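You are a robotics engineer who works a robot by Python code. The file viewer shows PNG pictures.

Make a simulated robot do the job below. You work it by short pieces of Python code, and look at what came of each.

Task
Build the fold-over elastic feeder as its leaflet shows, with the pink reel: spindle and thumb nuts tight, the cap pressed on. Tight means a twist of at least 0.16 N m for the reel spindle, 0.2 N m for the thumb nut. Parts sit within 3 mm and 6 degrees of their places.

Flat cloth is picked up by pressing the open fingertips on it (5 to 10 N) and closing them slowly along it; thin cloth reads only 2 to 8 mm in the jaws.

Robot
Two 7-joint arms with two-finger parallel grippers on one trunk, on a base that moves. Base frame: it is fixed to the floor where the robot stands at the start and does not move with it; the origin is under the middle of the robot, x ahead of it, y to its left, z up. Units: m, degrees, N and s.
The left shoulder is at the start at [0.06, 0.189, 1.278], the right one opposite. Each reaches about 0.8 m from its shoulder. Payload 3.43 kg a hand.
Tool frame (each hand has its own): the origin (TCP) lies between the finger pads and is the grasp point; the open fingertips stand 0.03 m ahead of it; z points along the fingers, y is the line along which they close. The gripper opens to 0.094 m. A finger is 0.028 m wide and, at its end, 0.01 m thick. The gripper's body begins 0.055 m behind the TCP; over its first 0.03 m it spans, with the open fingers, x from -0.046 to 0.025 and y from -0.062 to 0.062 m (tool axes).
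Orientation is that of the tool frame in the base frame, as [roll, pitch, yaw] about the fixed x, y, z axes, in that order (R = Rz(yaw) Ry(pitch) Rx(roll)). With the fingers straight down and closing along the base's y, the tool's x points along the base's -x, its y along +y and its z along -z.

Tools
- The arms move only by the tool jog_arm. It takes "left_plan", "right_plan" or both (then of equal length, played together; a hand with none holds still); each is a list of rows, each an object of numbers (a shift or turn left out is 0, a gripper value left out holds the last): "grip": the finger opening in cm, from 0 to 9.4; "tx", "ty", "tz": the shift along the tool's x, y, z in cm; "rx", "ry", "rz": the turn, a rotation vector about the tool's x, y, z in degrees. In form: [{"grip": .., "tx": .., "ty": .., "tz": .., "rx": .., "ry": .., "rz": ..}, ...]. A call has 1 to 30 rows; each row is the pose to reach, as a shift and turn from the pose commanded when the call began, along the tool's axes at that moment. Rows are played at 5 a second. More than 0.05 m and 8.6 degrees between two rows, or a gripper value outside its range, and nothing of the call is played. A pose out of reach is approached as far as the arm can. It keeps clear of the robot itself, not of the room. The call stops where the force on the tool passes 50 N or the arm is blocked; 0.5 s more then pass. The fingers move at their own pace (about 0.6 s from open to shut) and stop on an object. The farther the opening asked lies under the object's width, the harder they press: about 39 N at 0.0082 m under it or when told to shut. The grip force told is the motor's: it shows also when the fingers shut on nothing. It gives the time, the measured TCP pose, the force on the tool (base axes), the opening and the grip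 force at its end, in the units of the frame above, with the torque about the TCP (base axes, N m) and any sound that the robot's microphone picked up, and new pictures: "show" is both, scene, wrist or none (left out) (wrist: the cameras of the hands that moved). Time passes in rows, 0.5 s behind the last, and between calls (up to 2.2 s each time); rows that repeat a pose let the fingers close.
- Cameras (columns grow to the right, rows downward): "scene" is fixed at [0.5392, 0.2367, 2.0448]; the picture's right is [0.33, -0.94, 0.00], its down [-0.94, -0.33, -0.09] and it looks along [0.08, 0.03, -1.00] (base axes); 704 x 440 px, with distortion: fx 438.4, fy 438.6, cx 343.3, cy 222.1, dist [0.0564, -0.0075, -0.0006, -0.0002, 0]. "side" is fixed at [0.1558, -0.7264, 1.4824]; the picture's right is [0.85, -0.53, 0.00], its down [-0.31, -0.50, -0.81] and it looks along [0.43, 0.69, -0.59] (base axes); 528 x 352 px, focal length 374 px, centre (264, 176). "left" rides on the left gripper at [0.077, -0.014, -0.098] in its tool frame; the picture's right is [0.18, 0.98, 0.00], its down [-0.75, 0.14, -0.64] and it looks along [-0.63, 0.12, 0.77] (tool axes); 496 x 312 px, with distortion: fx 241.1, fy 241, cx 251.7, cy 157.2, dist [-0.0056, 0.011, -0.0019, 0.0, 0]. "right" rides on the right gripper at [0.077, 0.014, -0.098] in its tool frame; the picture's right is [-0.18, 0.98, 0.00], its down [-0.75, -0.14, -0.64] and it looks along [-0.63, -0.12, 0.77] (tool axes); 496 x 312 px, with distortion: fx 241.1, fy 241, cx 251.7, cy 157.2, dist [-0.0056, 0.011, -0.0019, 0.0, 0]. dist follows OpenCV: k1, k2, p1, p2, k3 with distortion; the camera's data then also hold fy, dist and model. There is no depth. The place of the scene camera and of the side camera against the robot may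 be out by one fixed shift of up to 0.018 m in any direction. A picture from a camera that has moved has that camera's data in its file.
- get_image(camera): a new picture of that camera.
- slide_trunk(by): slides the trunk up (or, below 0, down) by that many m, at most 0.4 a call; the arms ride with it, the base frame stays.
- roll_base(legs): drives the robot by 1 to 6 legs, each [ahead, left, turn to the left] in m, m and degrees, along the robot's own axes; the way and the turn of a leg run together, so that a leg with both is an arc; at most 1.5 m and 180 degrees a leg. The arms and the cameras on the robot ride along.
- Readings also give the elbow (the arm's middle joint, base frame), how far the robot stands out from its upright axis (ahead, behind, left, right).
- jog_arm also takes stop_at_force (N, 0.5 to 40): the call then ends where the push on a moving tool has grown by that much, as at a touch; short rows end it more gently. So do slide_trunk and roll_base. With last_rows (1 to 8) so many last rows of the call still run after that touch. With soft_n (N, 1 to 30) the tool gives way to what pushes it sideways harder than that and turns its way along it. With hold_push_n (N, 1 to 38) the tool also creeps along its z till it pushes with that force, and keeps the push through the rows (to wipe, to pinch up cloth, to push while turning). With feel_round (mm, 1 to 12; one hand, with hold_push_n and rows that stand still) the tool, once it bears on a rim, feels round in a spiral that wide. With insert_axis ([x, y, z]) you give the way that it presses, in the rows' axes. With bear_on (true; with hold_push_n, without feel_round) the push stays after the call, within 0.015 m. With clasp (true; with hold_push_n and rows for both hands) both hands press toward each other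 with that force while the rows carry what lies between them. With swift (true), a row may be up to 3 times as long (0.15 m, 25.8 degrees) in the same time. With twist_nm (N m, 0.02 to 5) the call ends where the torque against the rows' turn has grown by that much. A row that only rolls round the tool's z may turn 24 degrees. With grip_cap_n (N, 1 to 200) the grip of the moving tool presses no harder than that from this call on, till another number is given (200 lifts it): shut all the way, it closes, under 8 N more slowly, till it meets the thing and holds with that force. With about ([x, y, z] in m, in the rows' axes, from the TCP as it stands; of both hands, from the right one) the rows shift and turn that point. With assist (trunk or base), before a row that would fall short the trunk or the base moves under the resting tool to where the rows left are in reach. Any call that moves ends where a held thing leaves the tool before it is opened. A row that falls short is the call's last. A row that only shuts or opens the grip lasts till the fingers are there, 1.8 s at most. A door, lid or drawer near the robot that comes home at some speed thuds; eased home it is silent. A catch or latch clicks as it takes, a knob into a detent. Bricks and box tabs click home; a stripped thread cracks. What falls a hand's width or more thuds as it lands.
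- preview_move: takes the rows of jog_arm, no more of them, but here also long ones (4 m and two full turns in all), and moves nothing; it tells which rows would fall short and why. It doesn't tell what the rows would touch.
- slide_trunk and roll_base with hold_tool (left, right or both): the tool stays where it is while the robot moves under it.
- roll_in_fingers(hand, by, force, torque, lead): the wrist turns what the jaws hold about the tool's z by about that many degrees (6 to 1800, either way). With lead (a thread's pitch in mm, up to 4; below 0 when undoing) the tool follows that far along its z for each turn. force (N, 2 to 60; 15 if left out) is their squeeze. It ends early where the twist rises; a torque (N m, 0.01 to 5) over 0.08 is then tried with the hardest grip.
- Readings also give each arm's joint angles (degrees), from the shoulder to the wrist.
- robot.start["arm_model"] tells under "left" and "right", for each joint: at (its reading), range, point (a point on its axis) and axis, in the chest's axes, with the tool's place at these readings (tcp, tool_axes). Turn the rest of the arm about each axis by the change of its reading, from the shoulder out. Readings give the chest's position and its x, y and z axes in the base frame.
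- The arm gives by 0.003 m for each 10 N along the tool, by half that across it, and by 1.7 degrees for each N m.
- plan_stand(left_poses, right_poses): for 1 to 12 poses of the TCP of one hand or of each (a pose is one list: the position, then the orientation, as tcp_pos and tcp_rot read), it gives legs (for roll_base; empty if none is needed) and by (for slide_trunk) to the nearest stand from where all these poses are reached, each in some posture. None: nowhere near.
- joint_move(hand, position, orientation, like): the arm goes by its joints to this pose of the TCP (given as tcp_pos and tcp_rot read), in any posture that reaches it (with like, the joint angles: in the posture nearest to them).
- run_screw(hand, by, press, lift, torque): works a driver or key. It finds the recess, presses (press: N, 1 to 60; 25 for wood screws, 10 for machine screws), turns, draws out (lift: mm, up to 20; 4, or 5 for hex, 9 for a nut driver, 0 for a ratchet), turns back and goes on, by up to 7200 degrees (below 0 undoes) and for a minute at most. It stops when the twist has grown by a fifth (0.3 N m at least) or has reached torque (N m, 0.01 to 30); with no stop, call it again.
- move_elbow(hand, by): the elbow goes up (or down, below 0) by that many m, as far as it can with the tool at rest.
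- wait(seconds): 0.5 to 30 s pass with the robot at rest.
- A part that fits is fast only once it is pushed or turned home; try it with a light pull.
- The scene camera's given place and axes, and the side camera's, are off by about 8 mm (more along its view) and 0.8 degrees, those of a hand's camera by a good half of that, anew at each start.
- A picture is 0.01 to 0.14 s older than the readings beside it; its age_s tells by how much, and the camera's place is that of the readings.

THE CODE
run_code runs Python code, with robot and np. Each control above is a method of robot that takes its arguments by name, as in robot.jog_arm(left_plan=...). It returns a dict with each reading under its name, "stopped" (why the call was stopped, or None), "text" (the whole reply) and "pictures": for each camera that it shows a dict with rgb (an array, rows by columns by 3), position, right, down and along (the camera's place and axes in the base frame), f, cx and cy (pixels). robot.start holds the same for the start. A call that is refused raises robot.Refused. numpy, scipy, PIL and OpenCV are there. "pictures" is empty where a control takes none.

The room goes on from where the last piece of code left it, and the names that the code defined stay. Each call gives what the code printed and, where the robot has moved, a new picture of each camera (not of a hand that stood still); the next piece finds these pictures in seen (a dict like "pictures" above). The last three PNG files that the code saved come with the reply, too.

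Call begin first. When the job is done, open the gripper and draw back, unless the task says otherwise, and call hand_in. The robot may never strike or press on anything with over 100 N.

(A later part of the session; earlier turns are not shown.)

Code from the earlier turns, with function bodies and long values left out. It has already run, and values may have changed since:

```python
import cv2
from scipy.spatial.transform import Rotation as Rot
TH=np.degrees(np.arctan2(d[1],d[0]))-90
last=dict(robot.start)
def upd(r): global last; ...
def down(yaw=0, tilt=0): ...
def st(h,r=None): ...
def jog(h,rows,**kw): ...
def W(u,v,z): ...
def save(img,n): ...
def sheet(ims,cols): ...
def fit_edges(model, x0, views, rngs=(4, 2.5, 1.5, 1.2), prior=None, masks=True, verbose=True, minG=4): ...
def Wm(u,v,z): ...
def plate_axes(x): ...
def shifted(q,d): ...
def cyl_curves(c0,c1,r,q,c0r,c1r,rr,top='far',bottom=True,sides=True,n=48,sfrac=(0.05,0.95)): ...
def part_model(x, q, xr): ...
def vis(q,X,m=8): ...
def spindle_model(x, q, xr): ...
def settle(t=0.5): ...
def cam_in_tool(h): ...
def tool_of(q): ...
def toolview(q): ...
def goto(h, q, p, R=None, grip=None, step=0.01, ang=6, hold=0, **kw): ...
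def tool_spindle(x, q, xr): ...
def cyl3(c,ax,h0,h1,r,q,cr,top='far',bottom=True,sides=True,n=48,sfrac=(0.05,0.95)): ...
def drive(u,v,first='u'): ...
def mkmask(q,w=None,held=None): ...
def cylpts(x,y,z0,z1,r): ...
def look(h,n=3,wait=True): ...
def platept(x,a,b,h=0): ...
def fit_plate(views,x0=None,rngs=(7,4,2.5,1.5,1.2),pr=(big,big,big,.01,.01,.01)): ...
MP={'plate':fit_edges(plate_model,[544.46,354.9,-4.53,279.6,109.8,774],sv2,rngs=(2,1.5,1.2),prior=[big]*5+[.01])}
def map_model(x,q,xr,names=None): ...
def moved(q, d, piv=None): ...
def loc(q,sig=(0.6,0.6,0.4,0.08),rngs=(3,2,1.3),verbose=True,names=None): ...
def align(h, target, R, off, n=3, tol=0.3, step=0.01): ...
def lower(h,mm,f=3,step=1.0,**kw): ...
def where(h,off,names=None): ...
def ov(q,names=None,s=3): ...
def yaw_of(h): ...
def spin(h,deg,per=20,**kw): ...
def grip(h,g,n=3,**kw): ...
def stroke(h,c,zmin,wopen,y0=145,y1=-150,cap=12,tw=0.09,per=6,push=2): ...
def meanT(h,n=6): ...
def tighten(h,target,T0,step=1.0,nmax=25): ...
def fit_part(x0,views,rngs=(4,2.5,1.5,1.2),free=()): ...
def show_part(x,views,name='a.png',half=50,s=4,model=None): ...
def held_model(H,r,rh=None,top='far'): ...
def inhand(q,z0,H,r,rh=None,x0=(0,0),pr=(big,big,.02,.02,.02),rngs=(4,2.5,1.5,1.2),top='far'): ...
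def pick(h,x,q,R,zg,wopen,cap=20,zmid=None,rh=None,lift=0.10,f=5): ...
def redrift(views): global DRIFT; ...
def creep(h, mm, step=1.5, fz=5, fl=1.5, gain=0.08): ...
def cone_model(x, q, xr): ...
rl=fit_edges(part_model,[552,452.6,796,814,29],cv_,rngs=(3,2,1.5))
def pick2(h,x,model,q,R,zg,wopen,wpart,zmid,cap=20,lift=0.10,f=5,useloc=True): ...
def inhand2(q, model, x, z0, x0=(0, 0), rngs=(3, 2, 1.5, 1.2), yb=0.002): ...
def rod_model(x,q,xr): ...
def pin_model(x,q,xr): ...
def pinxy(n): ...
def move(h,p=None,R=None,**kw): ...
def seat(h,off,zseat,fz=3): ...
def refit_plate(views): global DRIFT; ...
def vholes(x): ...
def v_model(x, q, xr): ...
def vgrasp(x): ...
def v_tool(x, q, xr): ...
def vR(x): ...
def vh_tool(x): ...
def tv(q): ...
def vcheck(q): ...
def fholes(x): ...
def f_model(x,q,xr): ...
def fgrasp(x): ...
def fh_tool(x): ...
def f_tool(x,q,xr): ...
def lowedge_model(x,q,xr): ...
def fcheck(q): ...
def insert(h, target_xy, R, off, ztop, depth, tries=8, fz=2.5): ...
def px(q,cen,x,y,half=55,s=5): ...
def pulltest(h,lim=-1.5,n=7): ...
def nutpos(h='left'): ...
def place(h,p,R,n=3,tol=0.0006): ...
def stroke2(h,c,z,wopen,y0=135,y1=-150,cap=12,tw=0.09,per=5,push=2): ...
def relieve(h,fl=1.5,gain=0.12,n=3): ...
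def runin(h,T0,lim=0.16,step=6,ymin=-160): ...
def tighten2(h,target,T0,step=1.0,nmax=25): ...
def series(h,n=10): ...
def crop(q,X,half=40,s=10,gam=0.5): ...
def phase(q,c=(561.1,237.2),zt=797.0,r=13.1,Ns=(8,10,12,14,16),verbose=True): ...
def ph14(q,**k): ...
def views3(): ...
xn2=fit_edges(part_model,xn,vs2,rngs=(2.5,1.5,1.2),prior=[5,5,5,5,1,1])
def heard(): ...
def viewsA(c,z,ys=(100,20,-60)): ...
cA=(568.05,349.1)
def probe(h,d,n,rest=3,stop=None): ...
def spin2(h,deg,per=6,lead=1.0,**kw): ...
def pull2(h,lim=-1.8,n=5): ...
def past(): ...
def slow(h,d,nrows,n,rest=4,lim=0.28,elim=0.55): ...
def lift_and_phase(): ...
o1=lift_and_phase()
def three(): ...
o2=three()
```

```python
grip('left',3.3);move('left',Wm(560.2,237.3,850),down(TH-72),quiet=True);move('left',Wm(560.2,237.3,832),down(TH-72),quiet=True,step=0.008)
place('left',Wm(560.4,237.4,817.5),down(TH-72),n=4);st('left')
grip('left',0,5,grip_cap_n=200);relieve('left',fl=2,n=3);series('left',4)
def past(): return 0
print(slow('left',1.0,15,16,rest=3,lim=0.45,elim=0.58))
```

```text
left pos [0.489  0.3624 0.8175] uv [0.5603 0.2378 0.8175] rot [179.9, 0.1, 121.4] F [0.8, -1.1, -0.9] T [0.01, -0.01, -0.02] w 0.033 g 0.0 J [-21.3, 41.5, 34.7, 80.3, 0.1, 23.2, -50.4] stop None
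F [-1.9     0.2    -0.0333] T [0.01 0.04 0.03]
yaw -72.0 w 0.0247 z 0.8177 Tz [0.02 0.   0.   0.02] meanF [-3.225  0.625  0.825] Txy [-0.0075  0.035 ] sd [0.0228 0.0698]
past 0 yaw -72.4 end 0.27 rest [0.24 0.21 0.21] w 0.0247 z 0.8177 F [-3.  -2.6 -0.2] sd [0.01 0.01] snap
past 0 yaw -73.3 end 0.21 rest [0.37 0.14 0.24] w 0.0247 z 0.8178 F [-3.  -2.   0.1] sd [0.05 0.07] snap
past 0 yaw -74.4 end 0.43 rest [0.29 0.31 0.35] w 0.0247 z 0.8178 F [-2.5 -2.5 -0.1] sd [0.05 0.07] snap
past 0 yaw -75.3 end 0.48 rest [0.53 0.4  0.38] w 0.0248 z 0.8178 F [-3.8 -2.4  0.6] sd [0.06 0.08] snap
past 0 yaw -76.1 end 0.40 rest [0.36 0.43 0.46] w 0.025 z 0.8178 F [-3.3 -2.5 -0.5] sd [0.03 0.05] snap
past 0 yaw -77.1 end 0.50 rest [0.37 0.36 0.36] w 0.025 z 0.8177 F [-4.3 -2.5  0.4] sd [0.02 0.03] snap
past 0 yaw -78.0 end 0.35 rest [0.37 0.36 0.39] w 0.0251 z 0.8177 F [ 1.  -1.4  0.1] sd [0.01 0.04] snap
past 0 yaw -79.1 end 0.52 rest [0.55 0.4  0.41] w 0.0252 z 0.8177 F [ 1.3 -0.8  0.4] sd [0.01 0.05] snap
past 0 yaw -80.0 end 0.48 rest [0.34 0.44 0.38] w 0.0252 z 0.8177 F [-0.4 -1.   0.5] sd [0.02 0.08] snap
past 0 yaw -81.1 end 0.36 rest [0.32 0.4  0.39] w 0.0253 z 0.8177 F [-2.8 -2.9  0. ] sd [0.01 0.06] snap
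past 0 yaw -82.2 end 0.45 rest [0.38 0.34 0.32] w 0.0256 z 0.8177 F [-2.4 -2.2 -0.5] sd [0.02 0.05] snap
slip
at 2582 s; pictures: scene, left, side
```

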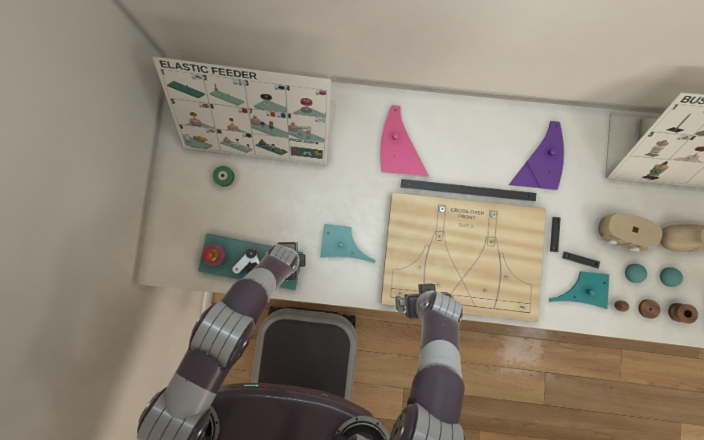

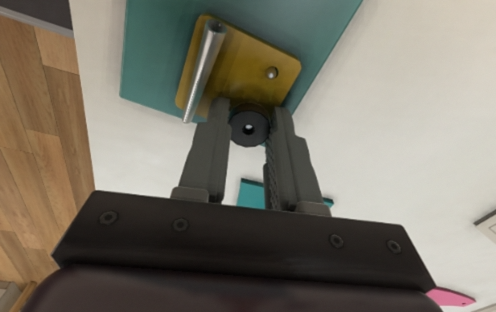

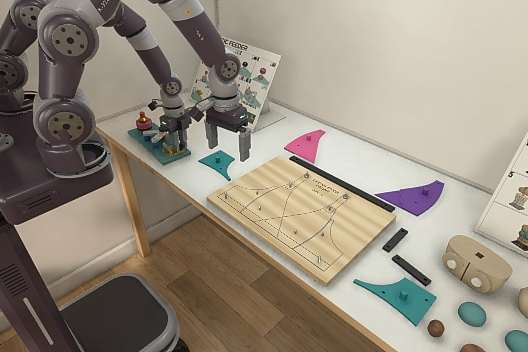

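```python
grip('left',3.25);qa0=look('left',n=8,wait=False)
settle(20);qa1=look('left',n=8,wait=False);settle(30);settle(30);qa2=look('left',n=8,wait=False)
print([ph14(v_,c=(560.4,237.2)) for v_ in (qa0,qa1,qa2)],heard())
X_=Wm(560.3,237.2,793)
cs=[crop(v_,X_,half=35,s=8,gam=0.6) for v_ in (qa0,qa1,qa2)]
df=[np.clip(128+4*(cs[i].astype(int)-cs[0].astype(int)),0,255).astype(np.uint8) for i in (0,1,2)]
save(sheet(cs+df,3),'a.png')
```

```text
[(np.float64(0.074), np.float64(23.2)), (np.float64(0.104), np.float64(24.1)), (np.float64(0.082), np.float64(23.9))] snap
at 2663 s; pictures: scene, left, side, a.png
```

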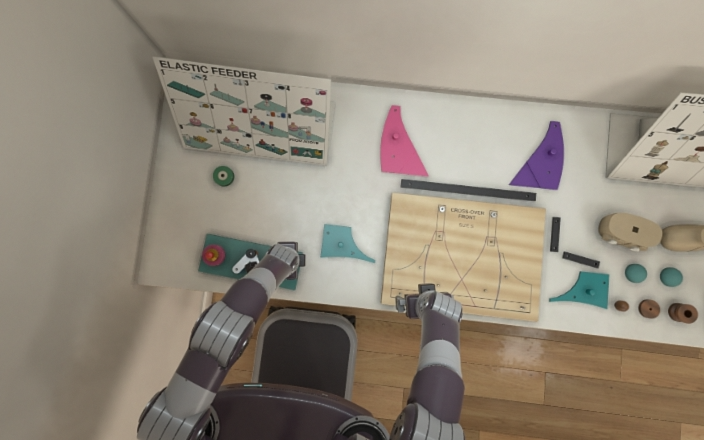

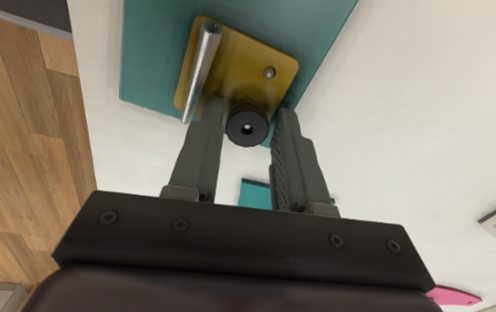

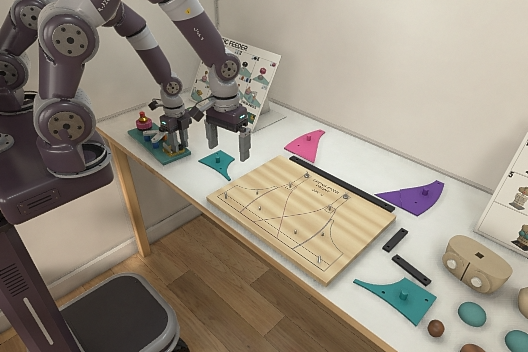

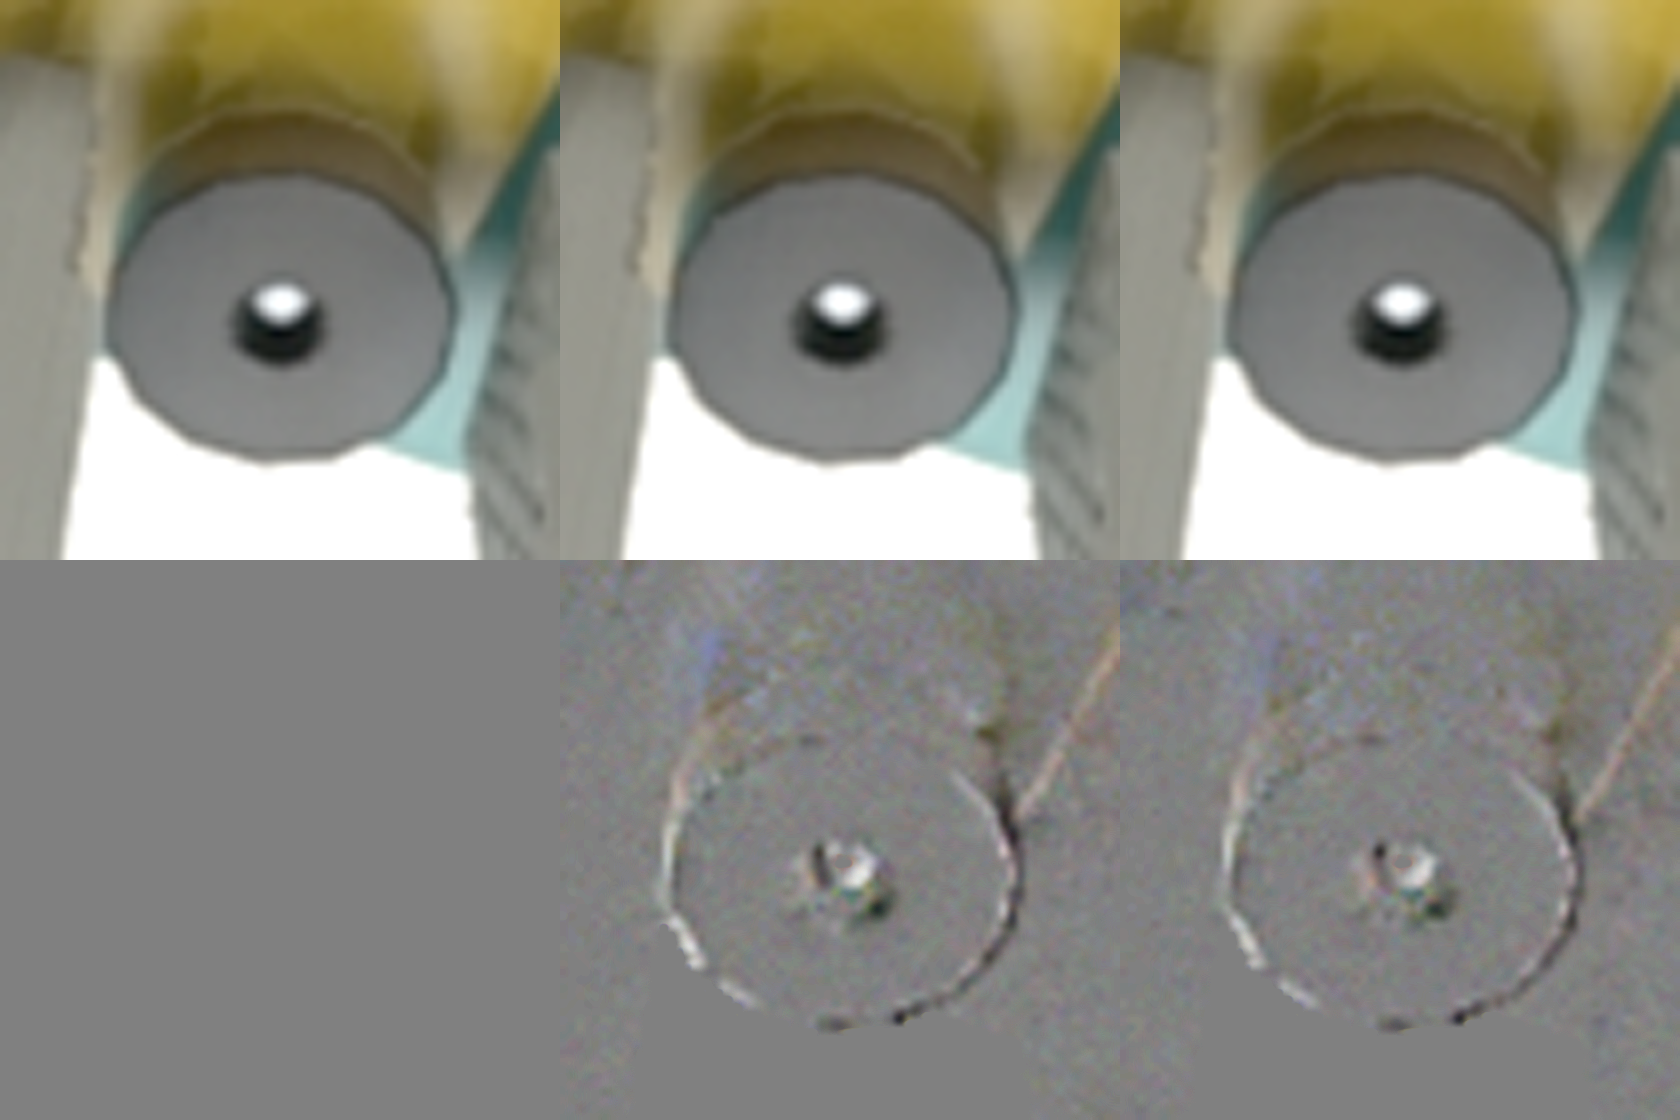

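```python
jog('left',[dict(tz=-0.4),dict(tz=-1.5),dict(tz=-3),dict(tz=-5),dict(tz=-8),dict(tz=-11)]);grip('left',9.4)
move('left',Wm(540,300,950),down(TH-10),quiet=True)
fin=[]
for (u_,v_,z_,y,t) in ((500,350,935,0,0),(490,430,915,0,20),(490,290,905,0,20),(568,349,900,20,0)):
    move('left',Wm(u_,v_,max(z_,930)),down(TH+y,t),quiet=True);move('left',Wm(u_,v_,z_),down(TH+y,t),quiet=True);fin.append(look('left',n=5))
    move('left',Wm(u_,v_,max(z_,935)),quiet=True)
print('phase A',ph14(fin[-1],c=cA,zt=821.5),heard())
save(sheet([cv2.resize(np.asarray(v_['rgb'])[:210].astype(np.uint8),None,fx=1.8,fy=1.8,interpolation=cv2.INTER_CUBIC) for v_ in fin],2),'a.png')
print('cap',fit_edges(part_model,np.array([552.2,452.6,838,851,9.3]),fin[:2]+fin[3:],rngs=(4,2.5,1.5),prior=[3,3,3,3,.3]))
print('reel',fit_edges(part_model,rl,fin[:2]+fin[3:],rngs=(4,2.5,1.5),prior=[3,3,3,3,.3]))
```

```text
Traceback (most recent call last):
  File "code153", line 5, in <module>
    move('left',Wm(u_,v_,max(z_,930)),down(TH+y,t),quiet=True);move('left',Wm(u_,v_,z_),down(TH+y,t),quiet=True);fin.append(look('left',n=5))
    ~~~~^^^^^^^^^^^^^^^^^^^^^^^^^^^^^^^^^^^^^^^^^^^^^^^^^^^^^^
  File "code64", line 10, in move
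    if p is not None and not r['stopped'] and np.linalg.norm(np.array(p)-pose(h)[0])>0.012: raise RuntimeError('fell short')
                                                                                            ^^^^^^^^^^^^^^^^^^^^^^^^^^^^^^^^
RuntimeError: fell short
at 2680 s; pictures: scene, left, side
```

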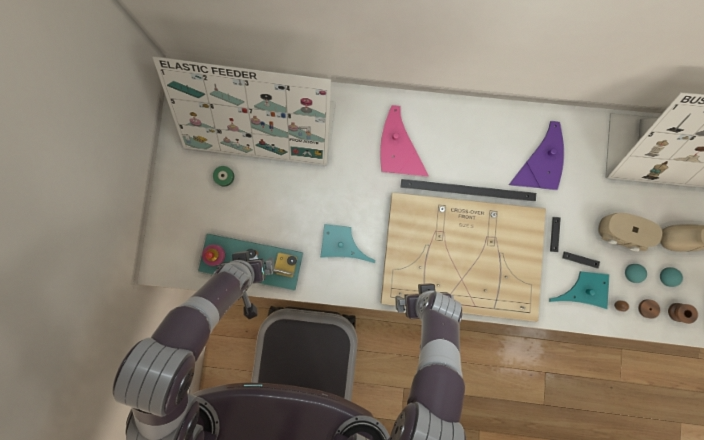

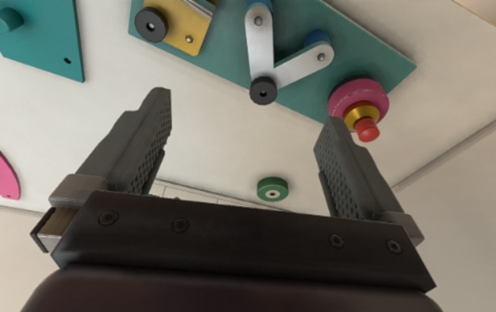

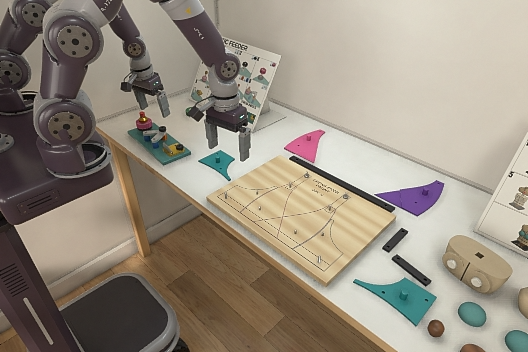

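```python
st('left')
move('left',Wm(520,360,950),down(TH),quiet=True)
for (u_,v_,z_,y) in ((568,349,905,20),(552,440,925,60)):
    move('left',Wm(u_,v_,940),down(TH+y),quiet=True);move('left',Wm(u_,v_,z_),down(TH+y),quiet=True);fin.append(look('left',n=5))
    move('left',Wm(u_,v_,945),quiet=True)
print(len(fin),'phase A',ph14(fin[2],c=cA,zt=821.5),heard())
save(sheet([cv2.resize(np.asarray(v_['rgb'])[:210].astype(np.uint8),None,fx=1.8,fy=1.8,interpolation=cv2.INTER_CUBIC) for v_ in fin],2),'a.png')
print('cap',fit_edges(part_model,np.array([552.8,452.6,838,851,9.3]),fin,rngs=(4,2.5,1.5),prior=[3,3,3,3,.3]))
print('reel',fit_edges(part_model,rl,fin,rngs=(4,2.5,1.5),prior=[3,3,3,3,.3]),'was',rl)
print('nutA',fit_edges(part_model,MP['nutA'],fin,rngs=(4,2.5,1.5),prior=[3,3,3,3,.3]))
print('plate',fit_plate(fin,MP['plate'],rngs=(6,4,3,2,1.5))-MP['plate'])
```

```text
left pos [0.4455 0.4423 0.9318] uv [0.5367 0.3257 0.9318] rot [-179.9, 8.3, -154.6] F [0.6, 0.0, 0.7] T [-0.03, -0.01, -0.02] w 0.0936 g 0.1 J [-11.6, 39.9, -11.4, 131.7, 164.4, -12.4, -141.0] stop None
Traceback (most recent call last):
  File "code154", line 2, in <module>
    move('left',Wm(520,360,950),down(TH),quiet=True)
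    ~~~~^^^^^^^^^^^^^^^^^^^^^^^^^^^^^^^^^^^^^^^^^^^^
  File "code64", line 10, in move
    if p is not None and not r['stopped'] and np.linalg.norm(np.array(p)-pose(h)[0])>0.012: raise RuntimeError('fell short')
                                                                                            ^^^^^^^^^^^^^^^^^^^^^^^^^^^^^^^^
RuntimeError: fell short
at 2680 s; pictures: scene, side
```

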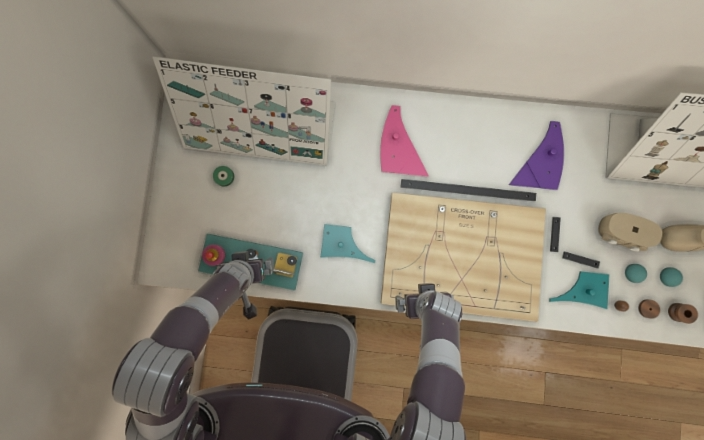

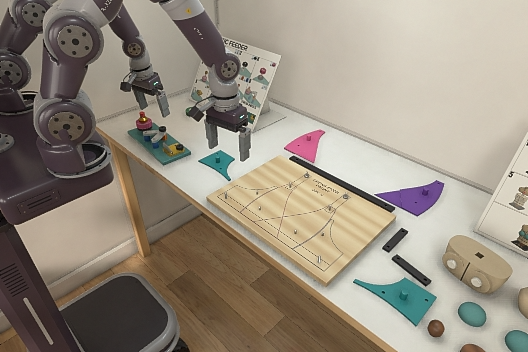

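```python
print({k:v for k,v in last.items() if 'reach' in k})
r=upd(robot.slide_trunk(by=0.15));print(r['stopped']);st('left');st('right')
```

```text
{'left hand out of reach, approached as far as the arm can': 'row 1 (row 1: joint 5 at its end (1 is at the shoulder); short by 0.012 m and 4.0 degrees)'}
None
left pos [0.4445 0.4431 1.0812] uv [0.5359 0.3267 1.0812] rot [179.9, 8.5, -154.9] F [0.2, 0.0, 0.6] T [-0.02, 0.02, -0.03] w 0.0936 g 0.0 J [-11.4, 39.8, -11.2, 131.9, 163.5, -12.2, -140.6] stop None
right pos [0.5107 0.0204 1.1288] uv [ 0.5013 -0.0997  1.1288] rot [-179.9, 0.1, -156.6] F [-1.0, 0.9, 0.1] T [-0.02, 0.0, 0.01] w 0.0937 g 0.1 J [18.6, 20.7, 11.5, 116.6, -0.1, 31.0, -28.8] stop None
at 2683 s; pictures: scene, right, left, side
```

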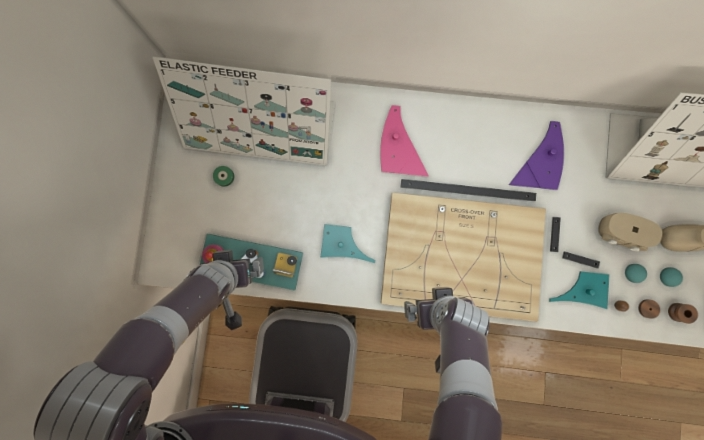

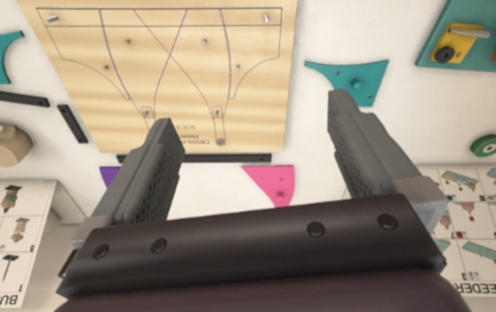

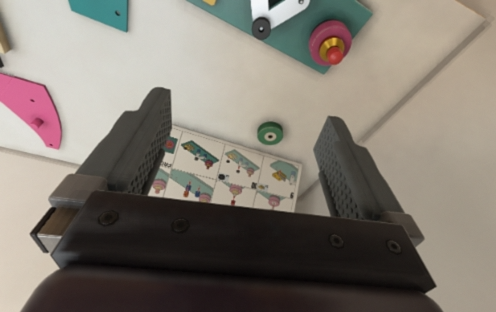

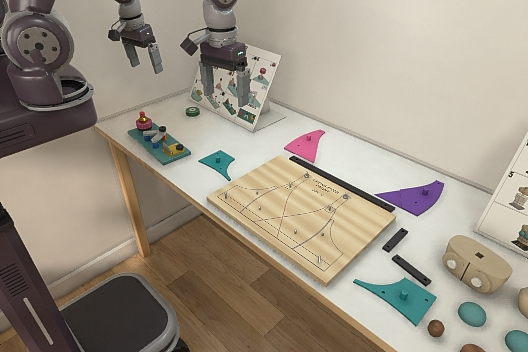

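```python
tp=W(0.52,0.31,1.08);o_=Rot.from_matrix(down(TH)).as_euler('xyz',degrees=True)
r=upd(robot.joint_move(hand='left',position=tp.tolist(),orientation=o_.tolist(),like=[-10,20,22,108,0,28,10]));print(r['stopped']);st('left')
if abs(last['left_joint angles'][4])<30:
    move('left',Wm(560,350,990),down(TH),quiet=True);fin.append(look('left',n=5))
    move('left',Wm(568,349,940),down(TH+20),quiet=True);fin.append(look('left',n=5));st('left')
    print(len(fin),'phase A',ph14(fin[-1],c=cA,zt=821.5),heard())
    save(sheet([cv2.resize(np.asarray(v_['rgb'])[:210].astype(np.uint8),None,fx=1.8,fy=1.8,interpolation=cv2.INTER_CUBIC) for v_ in fin],2),'a.png')
    f2=[loc(v_,sig=(2,2,2,0.5),rngs=(5,3,2,1.3)) for v_ in fin]
    print('cap',fit_edges(part_model,np.array([552.8,452.6,838,851,9.3]),f2,rngs=(4,2.5,1.5),prior=[3,3,3,3,.3]))
    print('reel',fit_edges(part_model,rl,f2,rngs=(4,2.5,1.5),prior=[3,3,3,3,.3]),'was',rl)
    print('nutA',fit_edges(part_model,MP['nutA'],f2,rngs=(4,2.5,1.5),prior=[3,3,3,3,.3]))
    print('nutB',fit_edges(part_model,xn2,f2,rngs=(4,2.5,1.5),prior=[3,3,3,3,.3,.3]))
```

```text
None
left pos [0.4331 0.4226 1.0787] uv [0.52   0.3095 1.0787] rot [-179.9, 0.1, -166.5] F [-0.9, -0.2, -0.2] T [0.01, -0.05, 0.02] w 0.0936 g 0.1 J [-12.6, 46.4, -27.4, 135.8, 0.0, 25.1, 12.9] stop None
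left pos [0.4696 0.4735 0.9402] uv [0.5674 0.3504 0.9402] rot [179.8, -0.3, -146.5] F [-0.7, -1.3, 0.0] T [0.02, -0.04, 0.0] w 0.0936 g 0.0 J [-5.3, 69.5, -20.9, 117.7, -0.2, 13.9, 25.8] stop None
5 phase A (np.float64(0.091), np.float64(6.4)) snap
loc [ 0.1591  0.1773 -0.5728  0.4166] n 240 med px 0.121
loc [0.1259 0.9391 0.0564 0.1283] n 292 med px 0.225
loc [ 0.485   0.0096 -0.4895  0.2824] n 321 med px 0.168
loc [-0.1874  0.6929 -0.8117 -0.0211] n 329 med px 0.191
loc [ 0.3273 -0.0056 -0.0646  0.0528] n 245 med px 0.183
fit [552.3322 452.803  832.1975 849.9097   9.2891] n [0, 68, 68, 67, 46] med px 0.187
cap [552.3322 452.803  832.1975 849.9097   9.2891]
fit [552.3719 452.5587 798.0508 814.6279  29.1033] n [49, 65, 67, 68, 56] med px 0.16
reel [552.3719 452.5587 798.0508 814.6279  29.1033] was [552.1952 452.4457 798.1499 814.9067  29.0083]
fit [568.0385 349.0974 811.8542 821.3207  13.2317] n [68, 21, 68, 68, 68] med px 0.098
nutA [568.0385 349.0974 811.8542 821.3207  13.2317]
fit [560.104  237.3238 788.0693 797.4333  13.0788   2.824 ] n [31, 88, 88, 88, 0] med px 0.198
nutB [560.104  237.3238 788.0693 797.4333  13.0788   2.824 ]
at 2690 s; pictures: scene, left, side, a.png
```

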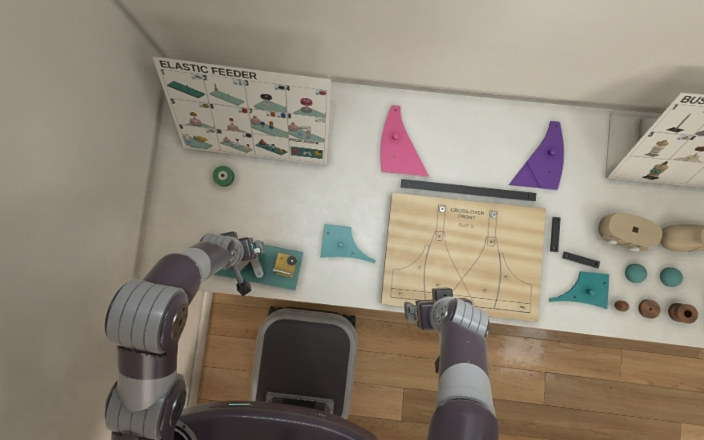

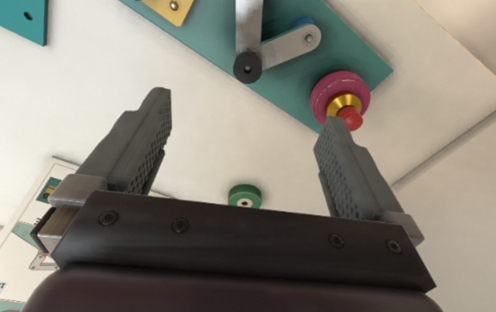

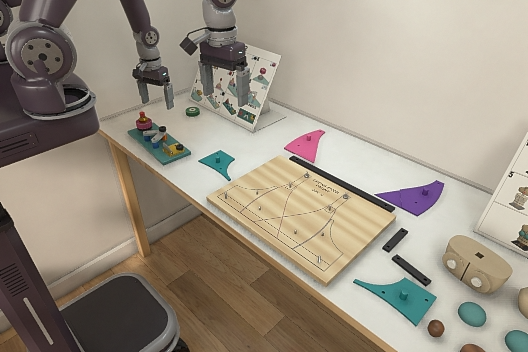

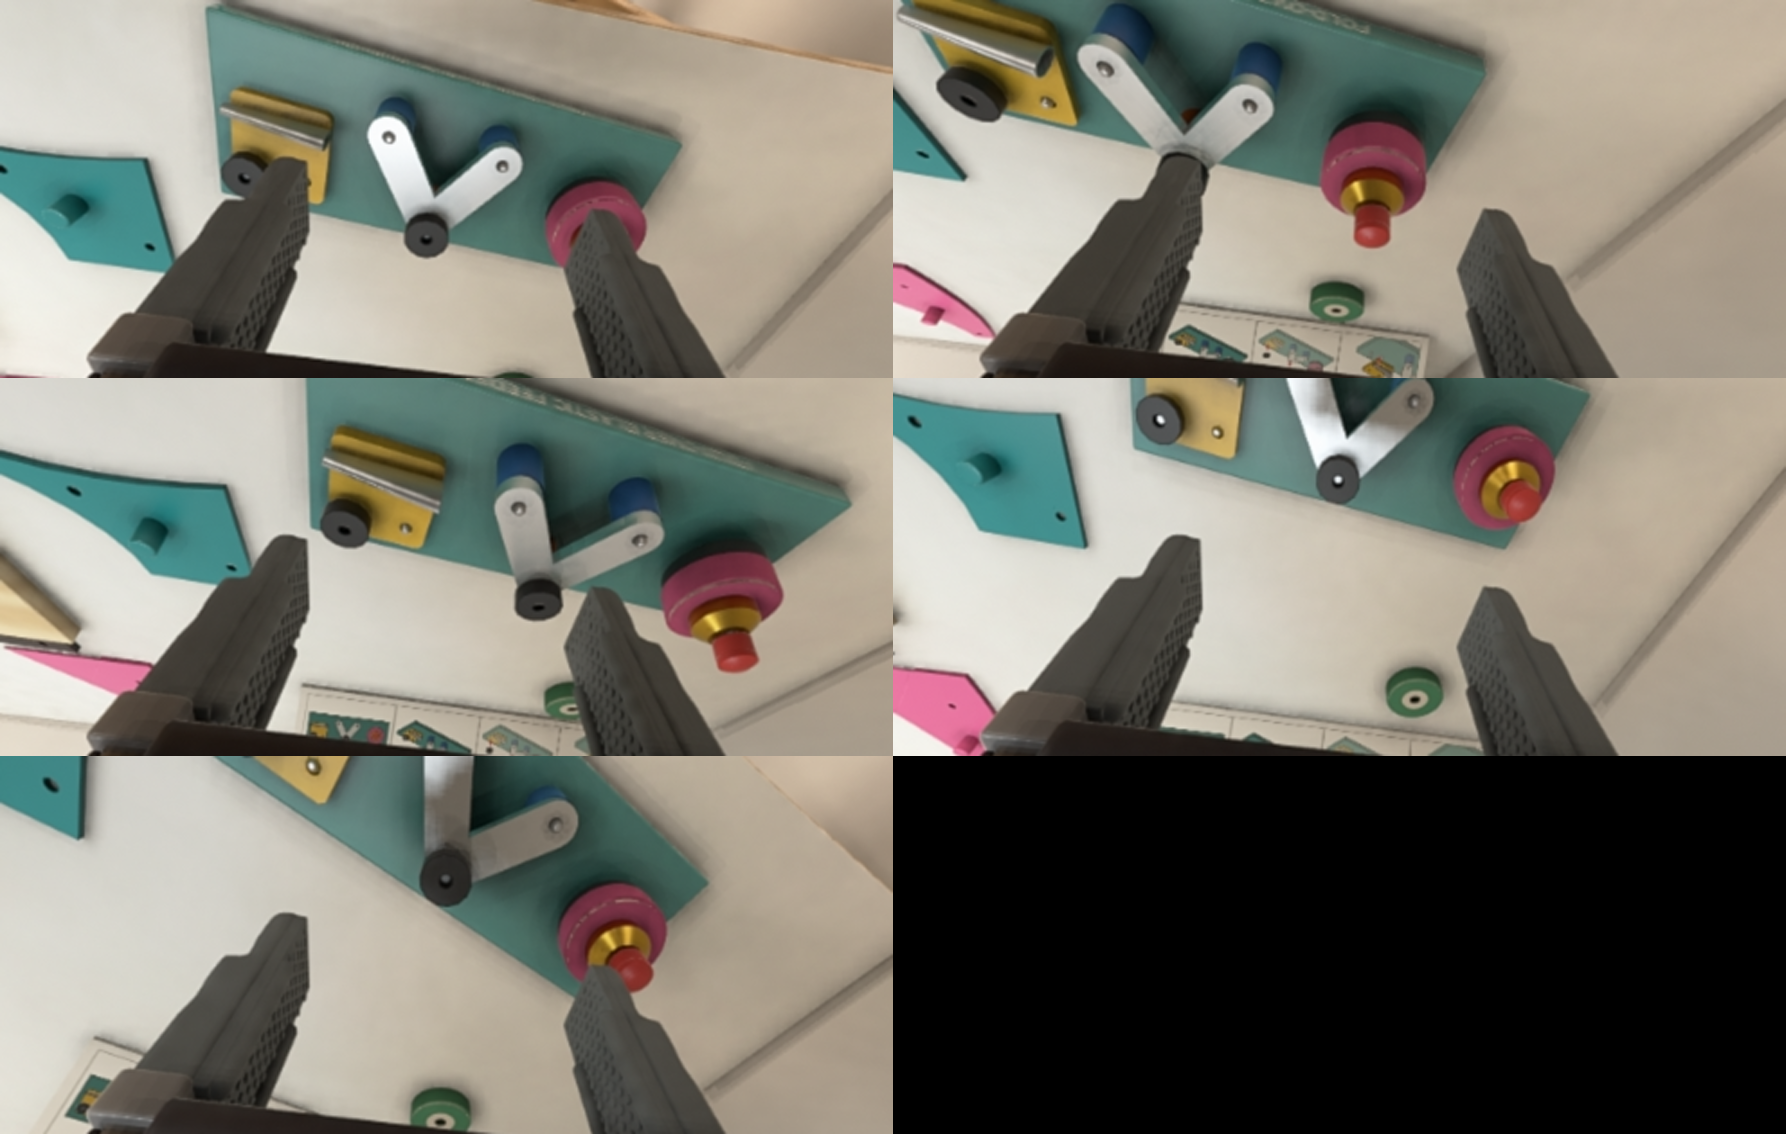

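```python
move('left',Wm(560,340,1040),down(TH),quiet=True);move('left',W(0.52,0.27,1.09),down(TH),quiet=True);grip('left',9.4);settle(2);st('left');st('right');print(heard())
s_=robot.get_image(camera='scene');im=s_['pictures']['scene']['rgb'] if 'pictures' in s_ else s_['rgb']
save(cv2.resize(np.asarray(im)[200:320,170:350],None,fx=6,fy=6,interpolation=cv2.INTER_CUBIC),'a.png')
```

```text
left pos [0.4428 0.385  1.0915] uv [0.5206 0.2706 1.0915] rot [-179.9, 0.0, -166.3] F [-1.0, -0.4, -0.3] T [0.01, -0.02, 0.06] w 0.0936 g 0.1 J [-18.5, 43.4, -22.9, 130.9, 0.3, 28.5, 18.8] stop None
right pos [0.5102 0.0191 1.1303] uv [ 0.5005 -0.1009  1.1303] rot [-179.9, 0.1, -156.6] F [0.7, -1.0, -0.2] T [0.0, 0.01, -0.01] w 0.0937 g 0.0 J [18.6, 30.7, -12.9, 129.1, -0.1, 32.9, -28.8] stop None
snap
at 2695 s; pictures: scene, left, side, a.png
```

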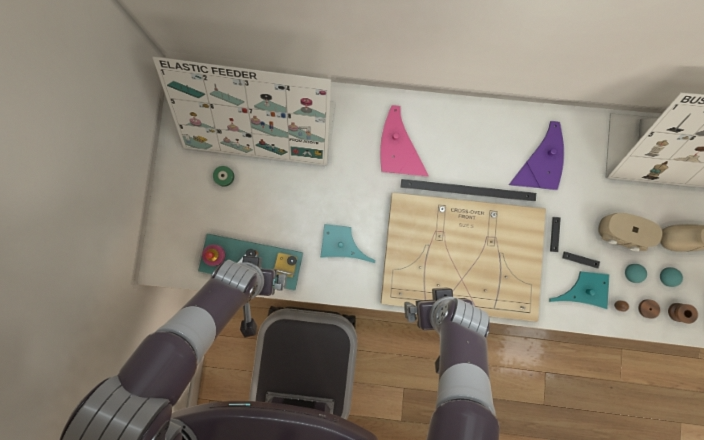

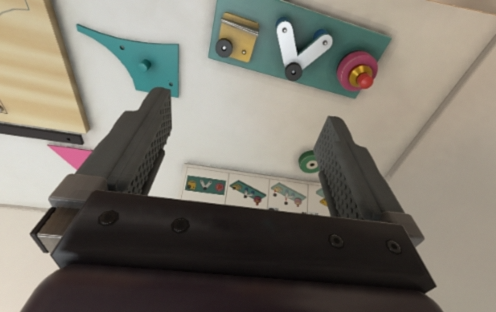

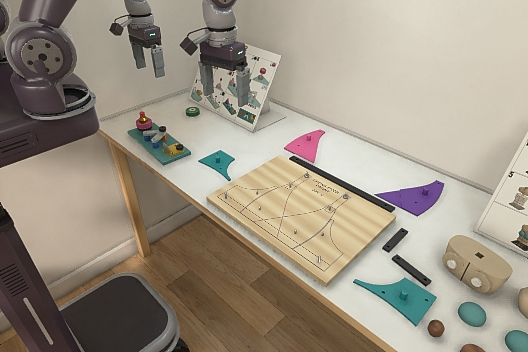

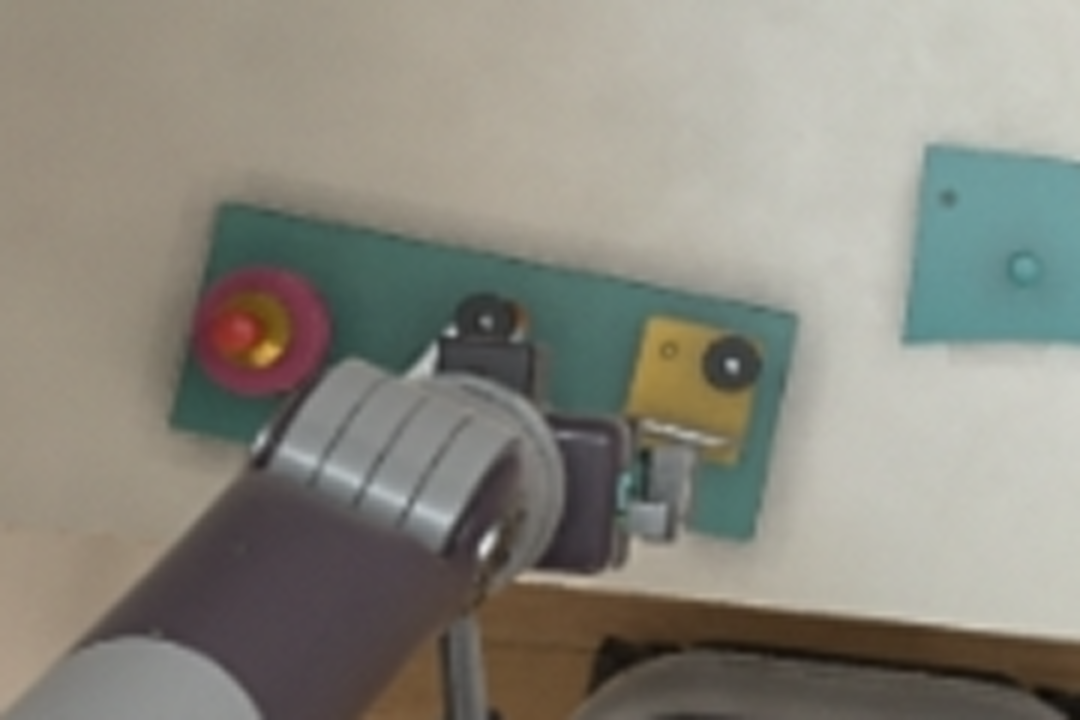

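Request:
hand_in()

```text
Handed in.
```

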